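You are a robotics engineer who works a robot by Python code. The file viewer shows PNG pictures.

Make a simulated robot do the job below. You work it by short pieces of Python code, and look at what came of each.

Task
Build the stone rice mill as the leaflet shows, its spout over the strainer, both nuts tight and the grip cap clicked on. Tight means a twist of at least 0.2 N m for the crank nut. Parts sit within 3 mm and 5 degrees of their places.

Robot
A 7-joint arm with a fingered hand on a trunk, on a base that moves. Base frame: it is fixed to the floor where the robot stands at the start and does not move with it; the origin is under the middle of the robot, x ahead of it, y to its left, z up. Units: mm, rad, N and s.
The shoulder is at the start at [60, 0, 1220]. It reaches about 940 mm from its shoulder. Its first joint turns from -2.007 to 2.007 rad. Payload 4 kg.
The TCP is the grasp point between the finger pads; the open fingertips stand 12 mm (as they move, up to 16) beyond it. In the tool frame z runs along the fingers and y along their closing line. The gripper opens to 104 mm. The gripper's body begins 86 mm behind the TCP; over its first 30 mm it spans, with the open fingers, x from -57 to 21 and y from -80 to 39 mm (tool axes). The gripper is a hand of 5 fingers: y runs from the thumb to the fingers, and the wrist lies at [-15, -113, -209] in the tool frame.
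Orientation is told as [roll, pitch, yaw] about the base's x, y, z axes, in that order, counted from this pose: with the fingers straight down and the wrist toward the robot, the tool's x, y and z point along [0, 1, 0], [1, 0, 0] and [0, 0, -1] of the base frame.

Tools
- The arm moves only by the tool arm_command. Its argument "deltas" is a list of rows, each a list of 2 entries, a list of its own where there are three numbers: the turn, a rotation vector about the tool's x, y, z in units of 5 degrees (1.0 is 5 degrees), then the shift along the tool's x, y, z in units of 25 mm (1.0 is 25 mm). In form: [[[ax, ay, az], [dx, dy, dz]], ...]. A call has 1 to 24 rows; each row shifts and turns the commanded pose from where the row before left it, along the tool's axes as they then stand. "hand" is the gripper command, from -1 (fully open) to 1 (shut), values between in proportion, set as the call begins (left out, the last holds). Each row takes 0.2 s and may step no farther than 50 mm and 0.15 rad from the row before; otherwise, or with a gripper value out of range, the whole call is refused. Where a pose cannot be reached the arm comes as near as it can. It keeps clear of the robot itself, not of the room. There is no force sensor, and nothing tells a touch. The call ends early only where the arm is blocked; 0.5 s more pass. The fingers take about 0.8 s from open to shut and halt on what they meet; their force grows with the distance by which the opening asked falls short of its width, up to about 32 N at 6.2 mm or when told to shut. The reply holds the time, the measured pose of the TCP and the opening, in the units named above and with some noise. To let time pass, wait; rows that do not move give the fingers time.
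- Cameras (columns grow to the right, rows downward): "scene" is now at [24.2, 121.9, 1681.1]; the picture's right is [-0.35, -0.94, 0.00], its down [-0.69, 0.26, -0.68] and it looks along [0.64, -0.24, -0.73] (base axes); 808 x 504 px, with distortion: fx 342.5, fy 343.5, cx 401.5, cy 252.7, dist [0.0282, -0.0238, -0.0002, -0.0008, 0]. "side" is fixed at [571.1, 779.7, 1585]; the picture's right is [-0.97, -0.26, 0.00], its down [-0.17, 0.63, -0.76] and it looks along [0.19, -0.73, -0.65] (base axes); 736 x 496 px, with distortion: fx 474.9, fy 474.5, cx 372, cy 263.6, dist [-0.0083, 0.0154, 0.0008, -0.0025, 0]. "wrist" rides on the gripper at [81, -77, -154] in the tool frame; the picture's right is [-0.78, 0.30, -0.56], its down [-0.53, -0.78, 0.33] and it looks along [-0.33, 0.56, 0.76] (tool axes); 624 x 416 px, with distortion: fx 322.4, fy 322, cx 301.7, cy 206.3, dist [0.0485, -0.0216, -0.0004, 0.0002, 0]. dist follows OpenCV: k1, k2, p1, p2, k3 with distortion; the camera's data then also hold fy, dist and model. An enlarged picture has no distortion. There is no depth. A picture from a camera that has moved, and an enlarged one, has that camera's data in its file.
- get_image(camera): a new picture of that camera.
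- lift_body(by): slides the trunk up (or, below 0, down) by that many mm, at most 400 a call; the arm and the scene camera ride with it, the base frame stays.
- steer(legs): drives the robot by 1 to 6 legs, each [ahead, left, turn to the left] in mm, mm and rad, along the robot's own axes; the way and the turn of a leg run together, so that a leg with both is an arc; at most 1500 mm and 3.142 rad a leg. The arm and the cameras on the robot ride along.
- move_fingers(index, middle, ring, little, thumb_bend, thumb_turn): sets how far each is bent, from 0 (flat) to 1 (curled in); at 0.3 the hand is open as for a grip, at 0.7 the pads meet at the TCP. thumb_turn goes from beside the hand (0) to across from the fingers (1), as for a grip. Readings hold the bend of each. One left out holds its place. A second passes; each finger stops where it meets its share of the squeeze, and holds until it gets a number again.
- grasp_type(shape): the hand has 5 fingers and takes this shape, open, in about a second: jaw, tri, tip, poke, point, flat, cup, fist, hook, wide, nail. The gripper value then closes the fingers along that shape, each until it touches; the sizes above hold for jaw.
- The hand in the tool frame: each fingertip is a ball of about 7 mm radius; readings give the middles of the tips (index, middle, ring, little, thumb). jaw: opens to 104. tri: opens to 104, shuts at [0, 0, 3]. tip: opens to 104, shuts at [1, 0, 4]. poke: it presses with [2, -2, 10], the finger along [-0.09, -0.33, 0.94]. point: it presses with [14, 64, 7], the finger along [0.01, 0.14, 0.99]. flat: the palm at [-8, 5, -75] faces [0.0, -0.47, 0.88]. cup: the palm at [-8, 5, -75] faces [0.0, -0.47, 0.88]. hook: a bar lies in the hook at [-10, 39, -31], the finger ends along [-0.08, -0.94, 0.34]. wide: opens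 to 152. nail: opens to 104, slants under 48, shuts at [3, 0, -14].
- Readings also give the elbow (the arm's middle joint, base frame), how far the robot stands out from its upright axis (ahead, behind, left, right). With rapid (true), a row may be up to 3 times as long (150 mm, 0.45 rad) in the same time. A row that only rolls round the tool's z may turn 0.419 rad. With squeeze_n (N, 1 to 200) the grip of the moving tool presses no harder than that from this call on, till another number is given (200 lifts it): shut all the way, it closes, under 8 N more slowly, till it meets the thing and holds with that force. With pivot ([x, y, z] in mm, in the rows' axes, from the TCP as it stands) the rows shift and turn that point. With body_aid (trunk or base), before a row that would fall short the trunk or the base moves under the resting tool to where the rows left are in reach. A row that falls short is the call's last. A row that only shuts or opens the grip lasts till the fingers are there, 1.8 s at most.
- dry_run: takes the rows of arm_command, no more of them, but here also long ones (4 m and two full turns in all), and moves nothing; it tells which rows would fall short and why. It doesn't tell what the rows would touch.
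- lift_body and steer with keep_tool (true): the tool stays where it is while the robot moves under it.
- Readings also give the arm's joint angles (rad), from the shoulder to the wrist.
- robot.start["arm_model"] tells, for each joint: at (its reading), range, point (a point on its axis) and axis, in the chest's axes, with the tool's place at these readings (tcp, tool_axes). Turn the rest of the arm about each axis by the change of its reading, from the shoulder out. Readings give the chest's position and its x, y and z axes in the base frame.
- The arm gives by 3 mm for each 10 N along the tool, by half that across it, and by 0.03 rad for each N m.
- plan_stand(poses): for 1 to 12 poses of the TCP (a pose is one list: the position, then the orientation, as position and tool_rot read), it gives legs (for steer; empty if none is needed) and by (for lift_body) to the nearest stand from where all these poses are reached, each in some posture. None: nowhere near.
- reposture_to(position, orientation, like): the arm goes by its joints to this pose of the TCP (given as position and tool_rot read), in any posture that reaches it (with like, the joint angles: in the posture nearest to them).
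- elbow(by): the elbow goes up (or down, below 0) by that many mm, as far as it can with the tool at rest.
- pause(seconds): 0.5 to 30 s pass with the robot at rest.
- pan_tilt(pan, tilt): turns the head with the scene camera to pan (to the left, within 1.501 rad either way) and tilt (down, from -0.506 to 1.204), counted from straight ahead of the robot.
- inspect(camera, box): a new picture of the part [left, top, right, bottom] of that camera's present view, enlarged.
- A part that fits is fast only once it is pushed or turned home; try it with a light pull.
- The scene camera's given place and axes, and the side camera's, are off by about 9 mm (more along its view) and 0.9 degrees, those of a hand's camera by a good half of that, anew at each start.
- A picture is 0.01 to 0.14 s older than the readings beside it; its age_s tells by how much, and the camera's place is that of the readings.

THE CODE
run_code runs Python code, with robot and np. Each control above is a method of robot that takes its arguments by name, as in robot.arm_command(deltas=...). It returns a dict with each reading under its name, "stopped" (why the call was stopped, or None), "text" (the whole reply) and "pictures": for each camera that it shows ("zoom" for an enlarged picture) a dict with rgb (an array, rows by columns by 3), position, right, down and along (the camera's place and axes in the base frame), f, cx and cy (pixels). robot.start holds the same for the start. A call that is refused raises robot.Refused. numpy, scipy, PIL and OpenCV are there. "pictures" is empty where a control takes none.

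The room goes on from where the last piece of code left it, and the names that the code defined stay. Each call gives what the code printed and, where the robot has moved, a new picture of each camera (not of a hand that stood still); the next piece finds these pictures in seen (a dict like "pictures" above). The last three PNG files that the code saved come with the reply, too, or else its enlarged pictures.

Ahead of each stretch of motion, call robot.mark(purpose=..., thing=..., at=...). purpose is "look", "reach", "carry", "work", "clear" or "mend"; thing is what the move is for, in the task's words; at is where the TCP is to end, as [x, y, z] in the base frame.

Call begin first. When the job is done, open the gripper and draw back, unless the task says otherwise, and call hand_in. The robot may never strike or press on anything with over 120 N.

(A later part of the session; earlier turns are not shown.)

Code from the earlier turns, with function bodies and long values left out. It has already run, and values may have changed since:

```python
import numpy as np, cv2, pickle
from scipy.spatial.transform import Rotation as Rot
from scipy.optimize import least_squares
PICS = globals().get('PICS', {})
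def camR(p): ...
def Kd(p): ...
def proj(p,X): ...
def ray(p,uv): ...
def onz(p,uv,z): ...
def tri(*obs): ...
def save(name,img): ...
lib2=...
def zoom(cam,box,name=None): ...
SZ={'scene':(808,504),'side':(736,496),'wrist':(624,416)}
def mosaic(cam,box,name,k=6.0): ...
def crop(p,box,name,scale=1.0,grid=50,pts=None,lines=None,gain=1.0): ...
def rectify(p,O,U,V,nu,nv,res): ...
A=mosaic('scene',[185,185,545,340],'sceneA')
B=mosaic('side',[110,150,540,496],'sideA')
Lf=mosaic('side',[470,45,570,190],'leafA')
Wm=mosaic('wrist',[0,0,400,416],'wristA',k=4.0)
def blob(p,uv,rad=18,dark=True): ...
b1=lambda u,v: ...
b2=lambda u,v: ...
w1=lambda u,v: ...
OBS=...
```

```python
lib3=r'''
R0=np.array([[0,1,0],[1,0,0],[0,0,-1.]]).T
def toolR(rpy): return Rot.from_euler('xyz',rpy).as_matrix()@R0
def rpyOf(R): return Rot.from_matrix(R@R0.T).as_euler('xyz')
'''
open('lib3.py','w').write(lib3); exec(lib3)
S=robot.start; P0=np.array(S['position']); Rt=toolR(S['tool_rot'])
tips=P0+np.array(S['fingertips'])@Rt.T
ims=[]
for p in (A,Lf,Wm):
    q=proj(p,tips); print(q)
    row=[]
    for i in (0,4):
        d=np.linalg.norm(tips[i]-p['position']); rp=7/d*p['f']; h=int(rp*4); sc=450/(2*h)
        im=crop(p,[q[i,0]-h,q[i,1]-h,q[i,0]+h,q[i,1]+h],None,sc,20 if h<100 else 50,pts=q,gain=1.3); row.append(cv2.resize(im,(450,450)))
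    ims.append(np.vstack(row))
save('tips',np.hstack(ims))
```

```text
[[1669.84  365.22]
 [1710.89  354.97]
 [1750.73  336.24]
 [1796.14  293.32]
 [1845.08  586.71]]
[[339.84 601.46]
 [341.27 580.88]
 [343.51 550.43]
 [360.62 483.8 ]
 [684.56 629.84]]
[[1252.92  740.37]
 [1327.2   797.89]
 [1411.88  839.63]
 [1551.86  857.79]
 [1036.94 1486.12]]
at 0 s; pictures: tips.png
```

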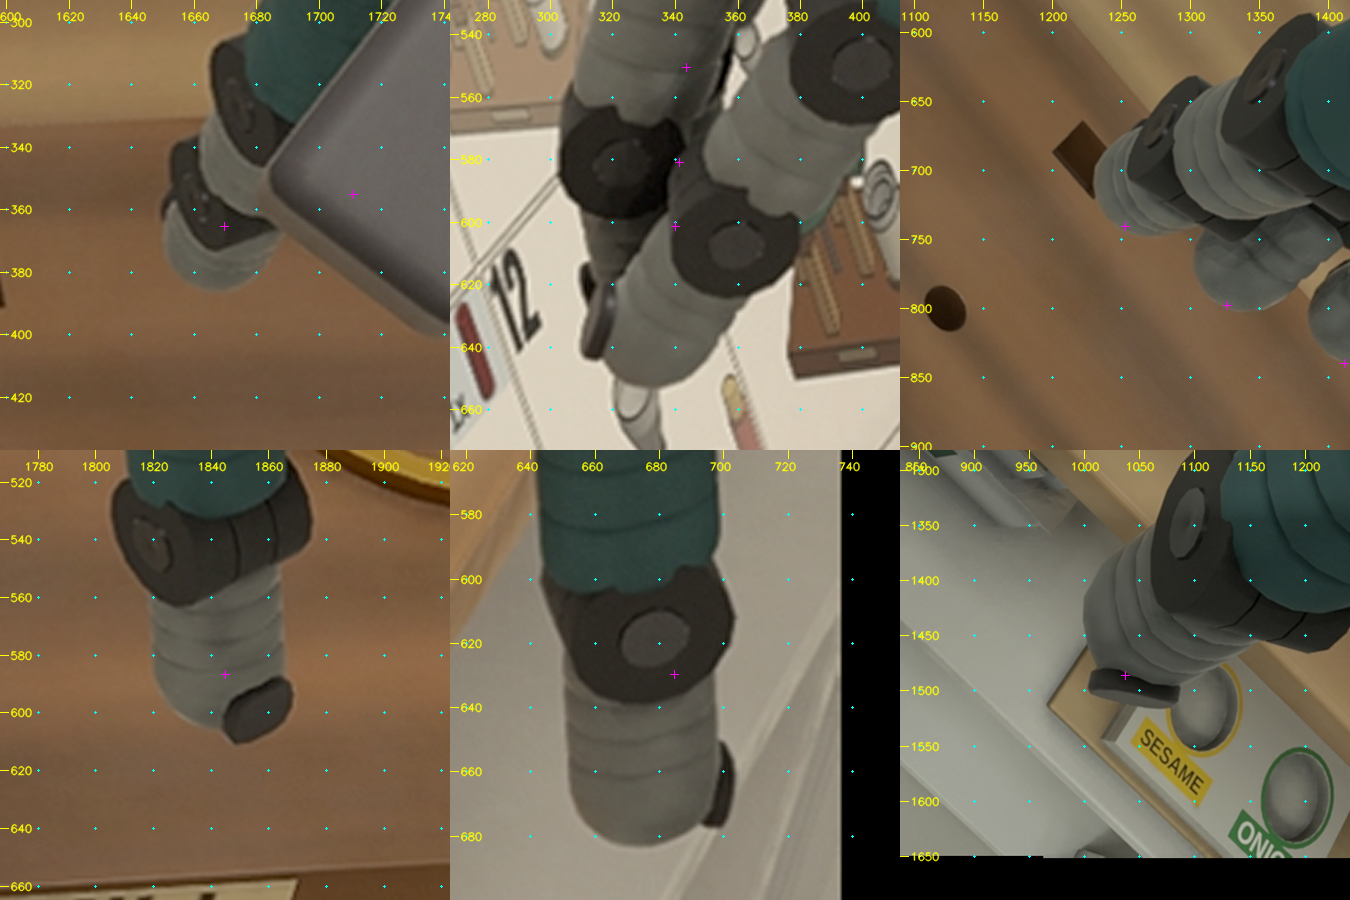

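```python
lib4=r'''
def corr(p,d):
    """d: rotvec(3) and shift(3) in the camera's own axes"""
    R=camR(p); q=dict(p); q['position']=p['position']+R.T@d[3:6]
    R2=Rot.from_rotvec(d[:3]).as_matrix().T@R
    q['right'],q['down'],q['along']=R2; return q
def C(p):
    if isinstance(p,str): p=PICS[p]
    q=corr(p,CAL[p['cam']])
    if 'extra' in p: q=corr(q,p['extra'])
    return q
'''
open('lib4.py','w').write(lib4); exec(lib4)
KNOWN=[('sceneA',(1668.5,368),tips[0]),('sceneA',(1842.5,585),tips[4]),('leafA',(334,634),tips[0]),('leafA',(674.5,661),tips[4]),
('wristA',(1264,713),tips[0]),('wristA',(1342,763),tips[1]),('wristA',(1422,801),tips[2]),('wristA',(1057,1440),tips[4])]
LEVEL=[['bFL','bNL','bNR','hC','mL','mF','mR','mN'],['matNR','matFR'],['cr1','cr2'],['bm1','bm2']]
CAL={c:np.zeros(6) for c in SZ}
def BA(verbose=True):
    names=list(OBS); X0=np.array([tri(*[(C(n),uv) for n,uv in OBS[k].items()])[0] for k in names])
    cams=['scene','side','wrist']
    def f(x):
        cal={c:x[6*i:6*i+6]*[.01,.01,.01,1,1,1] for i,c in enumerate(cams)}; X=dict(zip(names,x[18:].reshape(-1,3)))
        pc={}; r=[]
        def g(n):
            if n not in pc: pc[n]=corr(PICS[n],cal[PICS[n]['cam']])
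            return pc[n]
        for k in names:
            for n,uv in OBS[k].items():
                p=g(n); r+=list((proj(p,X[k])[0]-uv)/1.0)
        for n,uv,Xk in KNOWN:
            p=g(n); s=p['f']/np.linalg.norm(Xk-p['position'])
            r+=list((proj(p,Xk)[0]-uv)/s/0.8)
        for L in LEVEL:
            z=np.array([X[k][2] for k in L]); r+=list((z-z.mean())/0.2)
        for c in cams:
            s=0.6 if c=='wrist' else 1
            r+=list(cal[c]/np.array([.01,.01,.01,5,5,8])/s)
        return np.array(r)
    x0=np.r_[np.concatenate([CAL[c]/[.01,.01,.01,1,1,1] for c in cams]),X0.ravel()]
    s=least_squares(f,x0,loss='soft_l1',f_scale=2); x=s.x
    for i,c in enumerate(cams): CAL[c]=x[6*i:6*i+6]*[.01,.01,.01,1,1,1]
    X=dict(zip(names,x[18:].reshape(-1,3)))
    if verbose:
        for c in cams: print(c,np.degrees(CAL[c][:3]),CAL[c][3:])
        for k in names: print(k,X[k],[round(float(np.linalg.norm(proj(C(n),X[k])[0]-uv)),1) for n,uv in OBS[k].items()])
        for n,uv,Xk in KNOWN: print(n,proj(C(n),Xk)[0]-uv)
        cov=np.linalg.inv(s.jac.T@s.jac); i=18+3*names.index('hC'); print('sd hC',np.sqrt(np.diag(cov))[i:i+3])
    return X
PT=BA()
```

```text
scene [0.59 0.07 0.53] [-0.83  5.55 -5.85]
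side [0.46 0.16 0.2 ] [-1.86 -4.07  0.85]
wrist [-0.12 -0.22 -0.04] [-1.69  4.93 -1.87]
bFL [ 763.45 -195.29  877.7 ] [0.2, 0.6, 0.5]
bNL [ 545.43 -128.24  877.76] [2.7, 0.7, 1.0]
bNLb [ 545.45 -128.13  851.41] [0.7, 0.7, 0.2]
bNR [ 442.75 -461.62  877.75] [0.3, 0.2]
hC [ 621.06 -270.89  877.8 ] [0.1, 0.5, 0.3]
mL [ 644.43 -194.66  877.78] [0.3, 0.1, 0.3]
mF [ 696.91 -294.27  877.75] [0.5, 0.3]
mR [ 597.56 -347.36  877.78] [0.7, 0.1, 0.4]
mN [ 545.02 -247.43  877.81] [0.2, 0.6, 0.6]
cr1 [684.77  96.54 869.94] [0.3, 0.2, 0.1]
cr2 [642.92 109.25 869.97] [0.3, 0.1, 0.3]
grip [737.33  16.08 923.78] [0.5, 0.1, 0.2]
nutA [881.91  27.88 872.4 ] [0.6, 0.4]
nutB [667.09 309.49 873.01] [0.1, 0.0]
basin [1022.5   255.08  864.28] [0.6, 0.3]
lstone [982.32   7.79 908.03] [0.2, 0.1]
feed [826.01 -16.57 919.14] [0.1, 0.1]
bm1 [767.44 255.97 869.3 ] [0.1, 0.0]
bm2 [709.91 234.94 869.31] [0.2, 0.2]
matNR [522.33 -55.24 857.68] [0.8, 1.0, 0.5]
matFR [1003.96 -200.7   857.68] [0.5, 0.4]
tabFL [1196.16  347.17  846.14] [0.6, 0.3]
pin [597.69 122.65 945.25] [0.9, 0.6]
sceneA [-2.57  0.86]
sceneA [-0.35  0.54]
leafA [-1.11 -0.43]
leafA [2.3  0.07]
wristA [ 3.39 -3.35]
wristA [-1.17  4.49]
wristA [2.78 8.3 ]
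wristA [ 0.35 -5.66]
sd hC [1.17 1.25 1.41]
at 0 s; pictures: none, as the robot has not moved
```

```python
def tile(ims,cols):
    h=max(i.shape[0] for i in ims); w=max(i.shape[1] for i in ims); rows=-(-len(ims)//cols)
    out=np.zeros((rows*h,cols*w,3),np.uint8)
    for k,i in enumerate(ims): out[k//cols*h:k//cols*h+i.shape[0],k%cols*w:k%cols*w+i.shape[1]]=i
    return out
save('t1',tile([crop(A,[510,640,850,820],None,3.5,20,gain=1.2),crop(B,[1660,1060,1960,1420],None,2.2,20,gain=1.2)],1))
save('t2',tile([crop(A,[830,340,1000,570],None,3.5,20,gain=1.2),crop(B,[1350,730,1700,960],None,2.4,20,gain=1.2)],2))
save('t3',tile([crop(A,[50,520,240,790],None,3,20,gain=1.2),crop(B,[890,1630,1330,1980],None,1.9,20,gain=1.2)],2))
```

```text
at 0 s; pictures: t1.png, t2.png, t3.png
```

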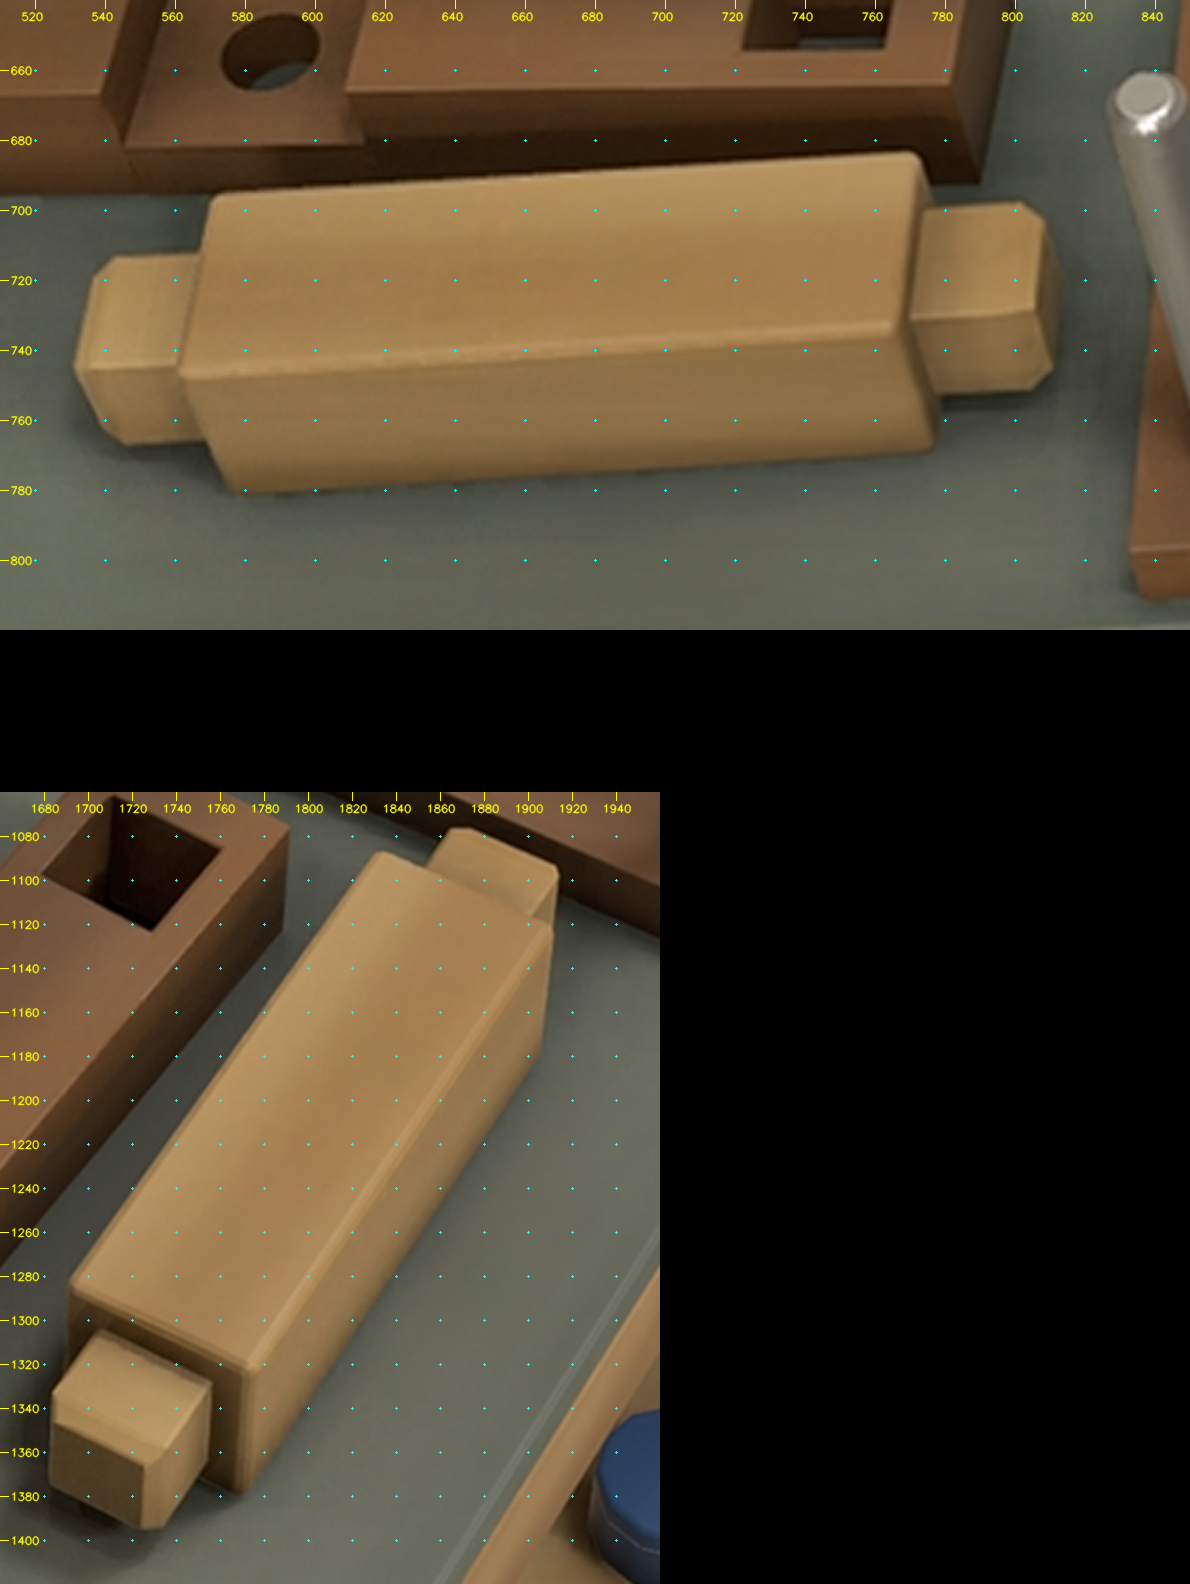

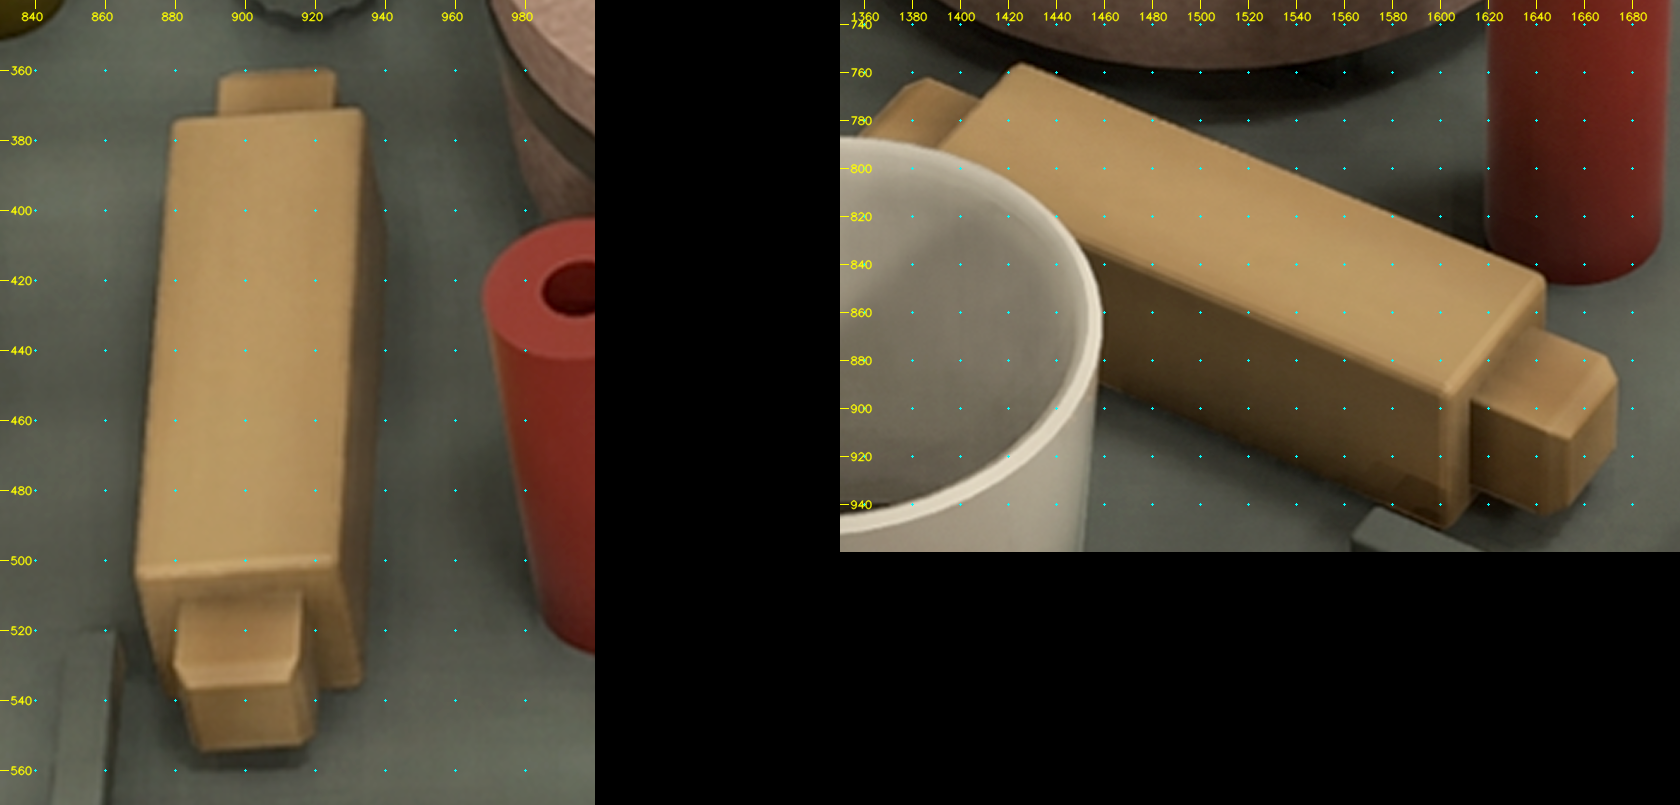

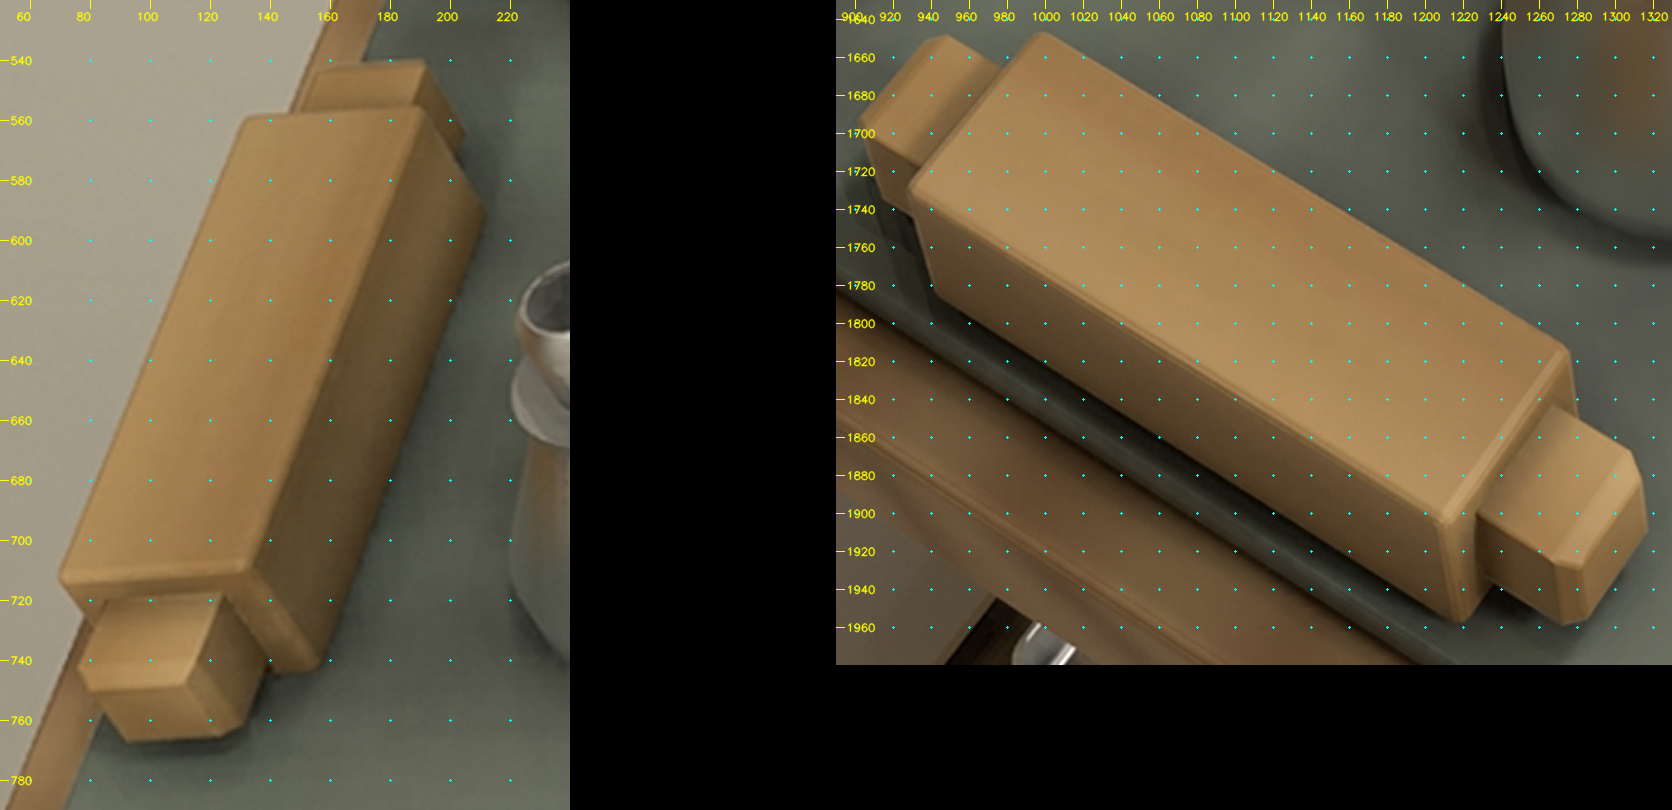

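```python
lib5=r'''
from scipy.spatial import ConvexHull
from scipy.ndimage import map_coordinates, gaussian_filter1d
def seg(a,b,n=8,m=0.1):
    a=np.array(a,float); b=np.array(b,float); t=np.linspace(m,1-m,n)[:,None]; d=(b-a)/max(np.linalg.norm(b-a),1e-9)
    return np.c_[a+t*(b-a),np.tile(d,(n,1))]
def rect(z,wx,wy,c=(0,0)): return np.array([[c[0]+sx*wx/2,c[1]+sy*wy/2,z] for sx,sy in((1,1),(-1,1),(-1,-1),(1,-1))],float)
def loop(V,n=6): return np.vstack([seg(V[i],V[(i+1)%len(V)],n if np.isscalar(n) else n[i%len(n)]) for i in range(len(V))])
def prism(V0,V1,n=8,m=6,e0=True,e1=True):
    E=[seg(a,b,n) for a,b in zip(V0,V1)] if n else []
    if e0: E.append(loop(V0,m))
    if e1: E.append(loop(V1,m))
    return np.vstack(E),np.vstack([V0,V1])
def circ(z,r,c=(0,0),n=48):
    a=np.arange(n)*2*np.pi/n; return np.c_[c[0]+r*np.cos(a),c[1]+r*np.sin(a),np.full(n,float(z)),-np.sin(a),np.cos(a),np.zeros(n)]
def sil(z0,z1,r0,r1,cam,c=(0,0),n=10):
    dx,dy=cam[0]-c[0],cam[1]-c[1]; D=np.hypot(dx,dy); a0=np.arctan2(dy,dx); rc=r0+(r1-r0)*(cam[2]-z0)/(z1-z0)
    h=np.arccos(np.clip(rc/D,-1,1)); E=[]
    for a in(a0+h,a0-h): E.append(seg([c[0]+r0*np.cos(a),c[1]+r0*np.sin(a),z0],[c[0]+r1*np.cos(a),c[1]+r1*np.sin(a),z1],n))
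    return np.vstack(E)
def cyl(z0,z1,r0,r1,cam,c=(0,0),n=10,m=48,e0=True,e1=True):
    E=[sil(z0,z1,r0,r1,cam,c,n)]
    if e0: E.append(circ(z0,r0,c,m))
    if e1: E.append(circ(z1,r1,c,m))
    return np.vstack(E),np.vstack([circ(z0,r0,c,32)[:,:3],circ(z1,r1,c,32)[:,:3]])
def visible(P,hulls,cam,eps=0.25):
    ok=np.ones(len(P),bool); D=cam-P
    for V in hulls:
        if V is None: continue
        eq=np.unique(np.round(ConvexHull(V).equations,6),axis=0); a=P@eq[:,:3].T+eq[:,3]+eps; b=D@eq[:,:3].T
        with np.errstate(divide='ignore',invalid='ignore'): t=-a/b
        lo=np.where(b<0,t,-np.inf).max(1).clip(0,None); hi=np.where(b>0,t,np.inf).min(1).clip(None,1)
        ok&=~((lo<hi)&~((b==0)&(a>0)).any(1))
    return ok
def mpts(model,dim,R,t,p,vis=False):
    cam=R.T@(p['position']-t); parts=model(dim,cam); E=np.vstack([e for e,h in parts if e is not None])
    P=E[:,:3]@R.T+t; T=E[:,3:]@R.T
    if vis: return P,T,visible(E[:,:3],[h for e,h in parts],cam)
    return P,T
def handmask(p,q,col):
    return np.ones(len(q),bool)
def findedges(p,P,T,rng,thr=5,col=None):
    q=proj(p,P); d=proj(p,P+0.5*T)-q; L=np.linalg.norm(d,axis=1); d/=np.maximum(L,1e-9)[:,None]; n=np.c_[-d[:,1],d[:,0]]
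    s=np.arange(-rng-3,rng+3.01,0.5); prof=0
    for o in(-1.5,0,1.5):
        Q=q[:,None]+s[None,:,None]*n[:,None]+o*d[:,None]
        prof=prof+np.stack([map_coordinates(p['rgb'][...,c],[Q[...,1],Q[...,0]],order=1,output=np.float32) for c in range(3)],-1)/3
    prof=np.sqrt(prof+4)*22
    g=np.linalg.norm(gaussian_filter1d(prof,1.6,axis=1,order=1),axis=2)*2
    gw=g*np.exp(-0.5*(s/(0.8*rng))**2); gw[:,:6]=0; gw[:,-6:]=0
    pk=np.zeros_like(g,bool); pk[:,1:-1]=(g[:,1:-1]>=g[:,2:])&(g[:,1:-1]>=g[:,:-2]); gw=gw*pk
    if col is not None:
        raw=(prof/22)**2-4; cm=col(raw); side=np.zeros_like(cm); side[:,6:]|=cm[:,:-6]; side[:,:-6]|=cm[:,6:]; gw=gw*side
    i=gw.argmax(1).clip(1,len(s)-2); k=np.arange(len(q)); a,b,c=g[k,i-1],g[k,i],g[k,i+1]
    off=s[i]+0.5*np.clip(0.5*(a-c)/np.minimum(a-2*b+c,-1e-9),-1,1)
    H,W=p['rgb'].shape[:2]; ok=(gw[k,i]>0)&(b>thr)&(q[:,0]>rng+8)&(q[:,1]>rng+8)&(q[:,0]<W-rng-8)&(q[:,1]<H-rng-8)
    return q+off[:,None]*n,n,ok,b
def fit(model,dim,R,t,pics,free='xyzabc',dfree=(),rngs=(8,5,3,2),thr=4,col=None,prior=None,verbose=True,occ=None):
    """free: x y z shifts (base axes), a b c turns about base axes; dfree: names in dim"""
    dim=dict(dim); R=np.array(R,float); t=np.array(t,float); Ri,ti=R.copy(),t.copy()
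    pics=[C(p) if isinstance(p,str) else p for p in pics]; idx=['xyzabc'.index(c) for c in free]
    def un(x):
        v=np.zeros(6); v[idx]=x[:len(idx)]; d=dict(dim)
        for k,e in zip(dfree,x[len(idx):]): d[k]=dim[k]+e
        return d,Rot.from_rotvec(v[3:]*0.01).as_matrix()@R,t+v[:3]
    for rng in rngs:
        M=[]
        for p in pics:
            P,T,v=mpts(model,dim,R,t,p,True)
            if occ is not None: v&=visible(P,occ,p['position'],0)
            q,n,ok,g=findedges(p,P,T,rng,thr,col); ok&=v; M.append((q[ok],n[ok],ok,np.clip(g[ok]/12,0.4,1)))
        def f(x):
            d,R2,t2=un(x); r=[]
            for p,(q,n,ok,w) in zip(pics,M):
                P,T=mpts(model,d,R2,t2,p); r.append(((proj(p,P[ok])-q)*n).sum(1)*w)
            r.append(x*0.01)
            if prior is not None: r.append(np.r_[(t2-ti)/prior[0],Rot.from_matrix(R2@Ri.T).as_rotvec()/prior[1]])
            return np.concatenate(r)
        s=least_squares(f,np.zeros(len(idx)+len(dfree)),loss='cauchy',f_scale=max(0.7,rng/4),diff_step=None,max_nfev=25)
        dim,R,t=un(s.x)
    if verbose:
        k=0; out=[]
        for m in M: n=m[2].sum(); rr=s.fun[k:k+n]; k+=n; out.append((int(n),round(float(np.median(abs(rr))),2) if n else None))
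        print('fit t',t,'n,med',out,{k:round(dim[k],2) for k in dfree})
    return dim,R,t
def show(items,pics,size=600,margin=30,gain=1.2,name=None,cols=None,allpts=False):
    ims=[]
    for p in pics:
        p=C(p) if isinstance(p,str) else p; Q=[]
        for model,dim,R,t in items:
            P,T,v=mpts(model,dim,R,t,p,True); Q.append(proj(p,P if allpts else P[v]))
        Q=np.vstack(Q); lo=Q.min(0)-margin; hi=Q.max(0)+margin; c=(lo+hi)/2; h=max(hi-lo)/2
        box=np.round([c[0]-h,c[1]-h,c[0]+h,c[1]+h]); sc=size/(2*h); im=crop(p,box,None,sc,20 if h<120 else 50 if h<300 else 100,gain=gain)
        for q in Q:
            u=(q-box[:2])*sc
            if np.abs(u).max()<1e4: cv2.circle(im,(int(u[0]*16),int(u[1]*16)),20,(255,0,255),-1,cv2.LINE_AA,4)
        ims.append(im)
    out=tile(ims,cols or len(ims))
    if name: save(name,out)
    return out
def tile(ims,cols):
    h=max(i.shape[0] for i in ims); w=max(i.shape[1] for i in ims); rows=-(-len(ims)//cols)
    out=np.zeros((rows*h,cols*w,3),np.uint8)
    for k,i in enumerate(ims): out[k//cols*h:k//cols*h+i.shape[0],k%cols*w:k%cols*w+i.shape[1]]=i
    return out
def Rz(a): return Rot.from_euler('z',a,degrees=True).as_matrix()
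def Ry(a): return Rot.from_euler('y',a,degrees=True).as_matrix()
def Rx(a): return Rot.from_euler('x',a,degrees=True).as_matrix()
def yawof(v): return np.degrees(np.arctan2(v[1],v[0]))
def m_leg(d,cam):
    w,L,tw=d['w'],d['L'],d['tw']; out=[prism(rect(-L/2,w,w),rect(L/2,w,w),14,5)]
    for s,k in((1,'t1'),(-1,'t2')):
        out.append(prism(rect(s*L/2,tw,tw),rect(s*(L/2+d[k]-3),tw,tw),4,4,e0=False,e1=False))
        out.append(prism(rect(s*(L/2+d[k]-3),tw,tw),rect(s*(L/2+d[k]),d['te'],d['te']),0,4,e0=False))
    return out
'''
open('lib5.py','w').write(lib5); exec(lib5)
cA,cB=C('sceneA'),C('sideA')
for a,b in [((570,695),(1692,1282)),((561,747),(1774,1322)),((772,682),(1833,1086)),((767,735),(1912,1122)),((578,782),(1772,1381)),
            ((879,373),(1385,797)),((934,370),(1425,755)),((927,500),(1644,845)),((868,503),(1604,893)),
            ((131,558),(926,1729)),((191,554),(999,1644)),((134,708),(1277,1812)),((68,712),(1210,1903))]:
    print(tri((cA,a),(cB,b)))
```

```text
(array([673.23, 243.23, 888.31]), array([0., 0.]))
(array([646.07, 250.98, 887.27]), array([0.3, 0.3]))
(array([646.46, 153.64, 887.73]), array([0.4, 0.4]))
(array([618.89, 161.5 , 886.33]), array([0., 0.]))
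(array([645.59, 250.8 , 858.35]), array([0.2, 0.2]))
(array([828.09,  59.96, 889.47]), array([0.3, 0.3]))
(array([821.69,  31.64, 887.09]), array([0., 0.]))
(array([732.36,  57.73, 886.72]), array([0.1, 0.1]))
(array([739.97,  86.29, 888.1 ]), array([0.1, 0.1]))
(array([838.35, 436.73, 886.79]), array([0., 0.]))
(array([829.56, 408.68, 887.21]), array([0.2, 0.2]))
(array([740.65, 435.08, 886.53]), array([0.2, 0.2]))
(array([748.52, 463.2 , 887.87]), array([0.2, 0.2]))
at 0 s; pictures: none, as the robot has not moved
```

```python
DL=dict(w=28.5,L=93,tw=18,te=15,t1=18,t2=18)
def lying(yaw): return Rz(yaw)@Ry(90)
LEG={}
for k,c,yaw in [('near',(646.2,202.3),73.4),('mid',(780.5,58.9),-16.4),('left',(789.3,435.9),-16.4)]:
    d,R,t=fit(m_leg,DL,lying(yaw),[c[0],c[1],872.8],['sceneA','sideA'],'xyzc',('w','L','tw','te','t1','t2'))
    LEG[k]=(d,R,t); print(k,yawof(R[:,2]))
a=onz(cB,b1(656,219),887); b=onz(cB,b1(718,277),887); c=onz(cB,b1(685,293),887); e=onz(cB,b1(625,231),887); print(a,b,c,e)
d,R,t=fit(m_leg,DL,lying(yawof(a-b)),np.r_[((a+b+c+e)/4)[:2],872.8],['sceneA','sideA'],'xyzc',('w','L','tw','te','t1','t2')); LEG['far']=(d,R,t); print(yawof(R[:,2]))
save('t1',tile([show([(m_leg,*LEG[k])],['sceneA','sideA'],400) for k in LEG],2))
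def m_base(d,cam):
    out=[prism(rect(-d['h'],d['wx'],d['wy'],(d['cx'],d['cy'])),rect(0,d['wx'],d['wy'],(d['cx'],d['cy'])),4,20)]
    for c in((1,0),(-1,0),(0,1),(0,-1)): out.append((loop(rect(0,d['m'],d['m'],np.array(c)*d['s']),5),None))
    out.append((circ(0,d['r'],n=20),None)); out.append((circ(d['rh'],d['ro'],(d['rx'],d['ry']),40),None)); out.append((circ(d['rh'],d['ri'],(d['rx'],d['ry']),40),None))
    return out
Rb=Rz(-17.1); print(Rb.T@(PT['bFL']-PT['hC']),Rb.T@(PT['bNL']-PT['hC']),Rb.T@(PT['bNR']-PT['hC']), Rb.T@(onz(cB,b2(790,237),882)-PT['hC']))
DB=dict(h=26,wx=228,wy=349,cx=0,cy=-60.5,m=19.5,s=80,r=6.5,rh=4,ro=43,ri=37,rx=0,ry=-172)
```

```text
fit t [646.34 202.4  873.01] n,med [(110, 0.33), (104, 0.29)] {'w': np.float64(28.81), 'L': np.float64(93.75), 'tw': np.float64(17.95), 'te': np.float64(14.71), 't1': np.float64(16.5), 't2': np.float64(16.18)}
near 73.09036387964773
fit t [780.88  58.92 872.7 ] n,med [(106, 0.29), (91, 0.3)] {'w': np.float64(29.0), 'L': np.float64(93.21), 'tw': np.float64(17.96), 'te': np.float64(14.41), 't1': np.float64(16.82), 't2': np.float64(16.29)}
mid -16.41342033784172
fit t [789.42 436.17 872.32] n,med [(108, 0.43), (110, 0.16)] {'w': np.float64(29.01), 'L': np.float64(93.38), 'tw': np.float64(17.98), 'te': np.float64(14.21), 't1': np.float64(16.51), 't2': np.float64(16.57)}
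left -16.603713161517586
[ 985.34 -164.74  887.  ] [ 914.   -104.76  887.  ] [931.3  -79.92 887.  ] [1002.97 -143.32  887.  ]
fit t [ 959.69 -124.98  872.  ] n,med [(84, 0.47), (101, 0.16)] {'w': np.float64(28.95), 'L': np.float64(95.0), 'tw': np.float64(18.13), 'te': np.float64(14.08), 't1': np.float64(15.89), 't2': np.float64(14.68)}
-41.12634770322675
[113.87 114.13  -0.1 ] [-114.23  114.1    -0.05] [-114.35 -234.73   -0.05] [  -0.25 -169.66    4.2 ]
at 0 s; pictures: t1.png
```

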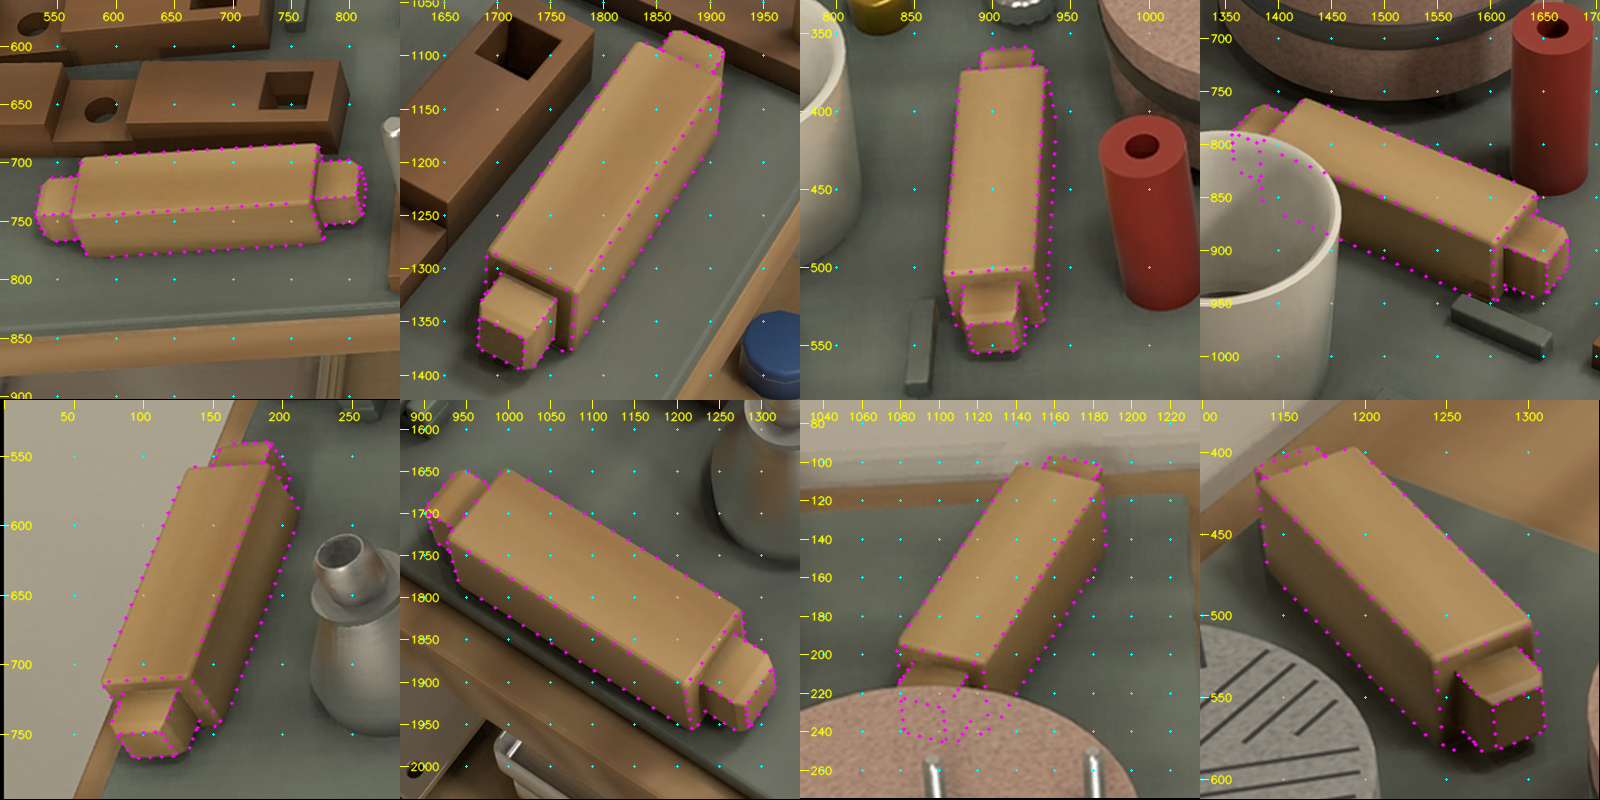

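```python
DL=dict(w=29,L=93.6,tw=18,te=14.3,t1=16.4,t2=16.4)
DB['ry']=-169.7
DB,Rb,tb=fit(m_base,DB,Rb,PT['hC'],['sceneA','sideA','wristA'],'xyzc',('h','wx','wy','cx','cy','m','s','r','ro','ri','rx','ry','rh'))
print(yawof(Rb[:,0]))
save('t1',tile([crop(A,[290,510,830,720],None,2.6,20,gain=1.3),crop(B,[1130,1010,1820,1600],None,1.7,20,gain=1.3)],1))
save('t2',tile([crop(A,[780,70,1230,460],None,2.0,20,gain=1.2),crop(B,[850,400,1720,900],None,1.4,50,gain=1.2)],1))
save('t3',tile([crop(A,[200,590,500,820],None,2.6,20,gain=1.3),crop(B,[1220,1440,1730,1780],None,1.7,20,gain=1.3),crop(A,[810,560,1200,820],None,2.1,20,gain=1.3),crop(B,[1680,720,2140,1160],None,1.5,20,gain=1.3)],2))
```

```text
fit t [ 621.08 -270.82  878.03] n,med [(253, 0.29), (284, 0.23), (164, 0.28)] {'h': np.float64(27.09), 'wx': np.float64(228.48), 'wy': np.float64(348.81), 'cx': np.float64(-0.15), 'cy': np.float64(-59.81), 'm': np.float64(19.03), 's': np.float64(79.66), 'r': np.float64(6.65), 'ro': np.float64(37.93), 'ri': np.float64(37.86), 'rx': np.float64(-2.17), 'ry': np.float64(-168.57), 'rh': np.float64(4.36)}
-17.092776985460944
at 0 s; pictures: t2.png, t3.png
```

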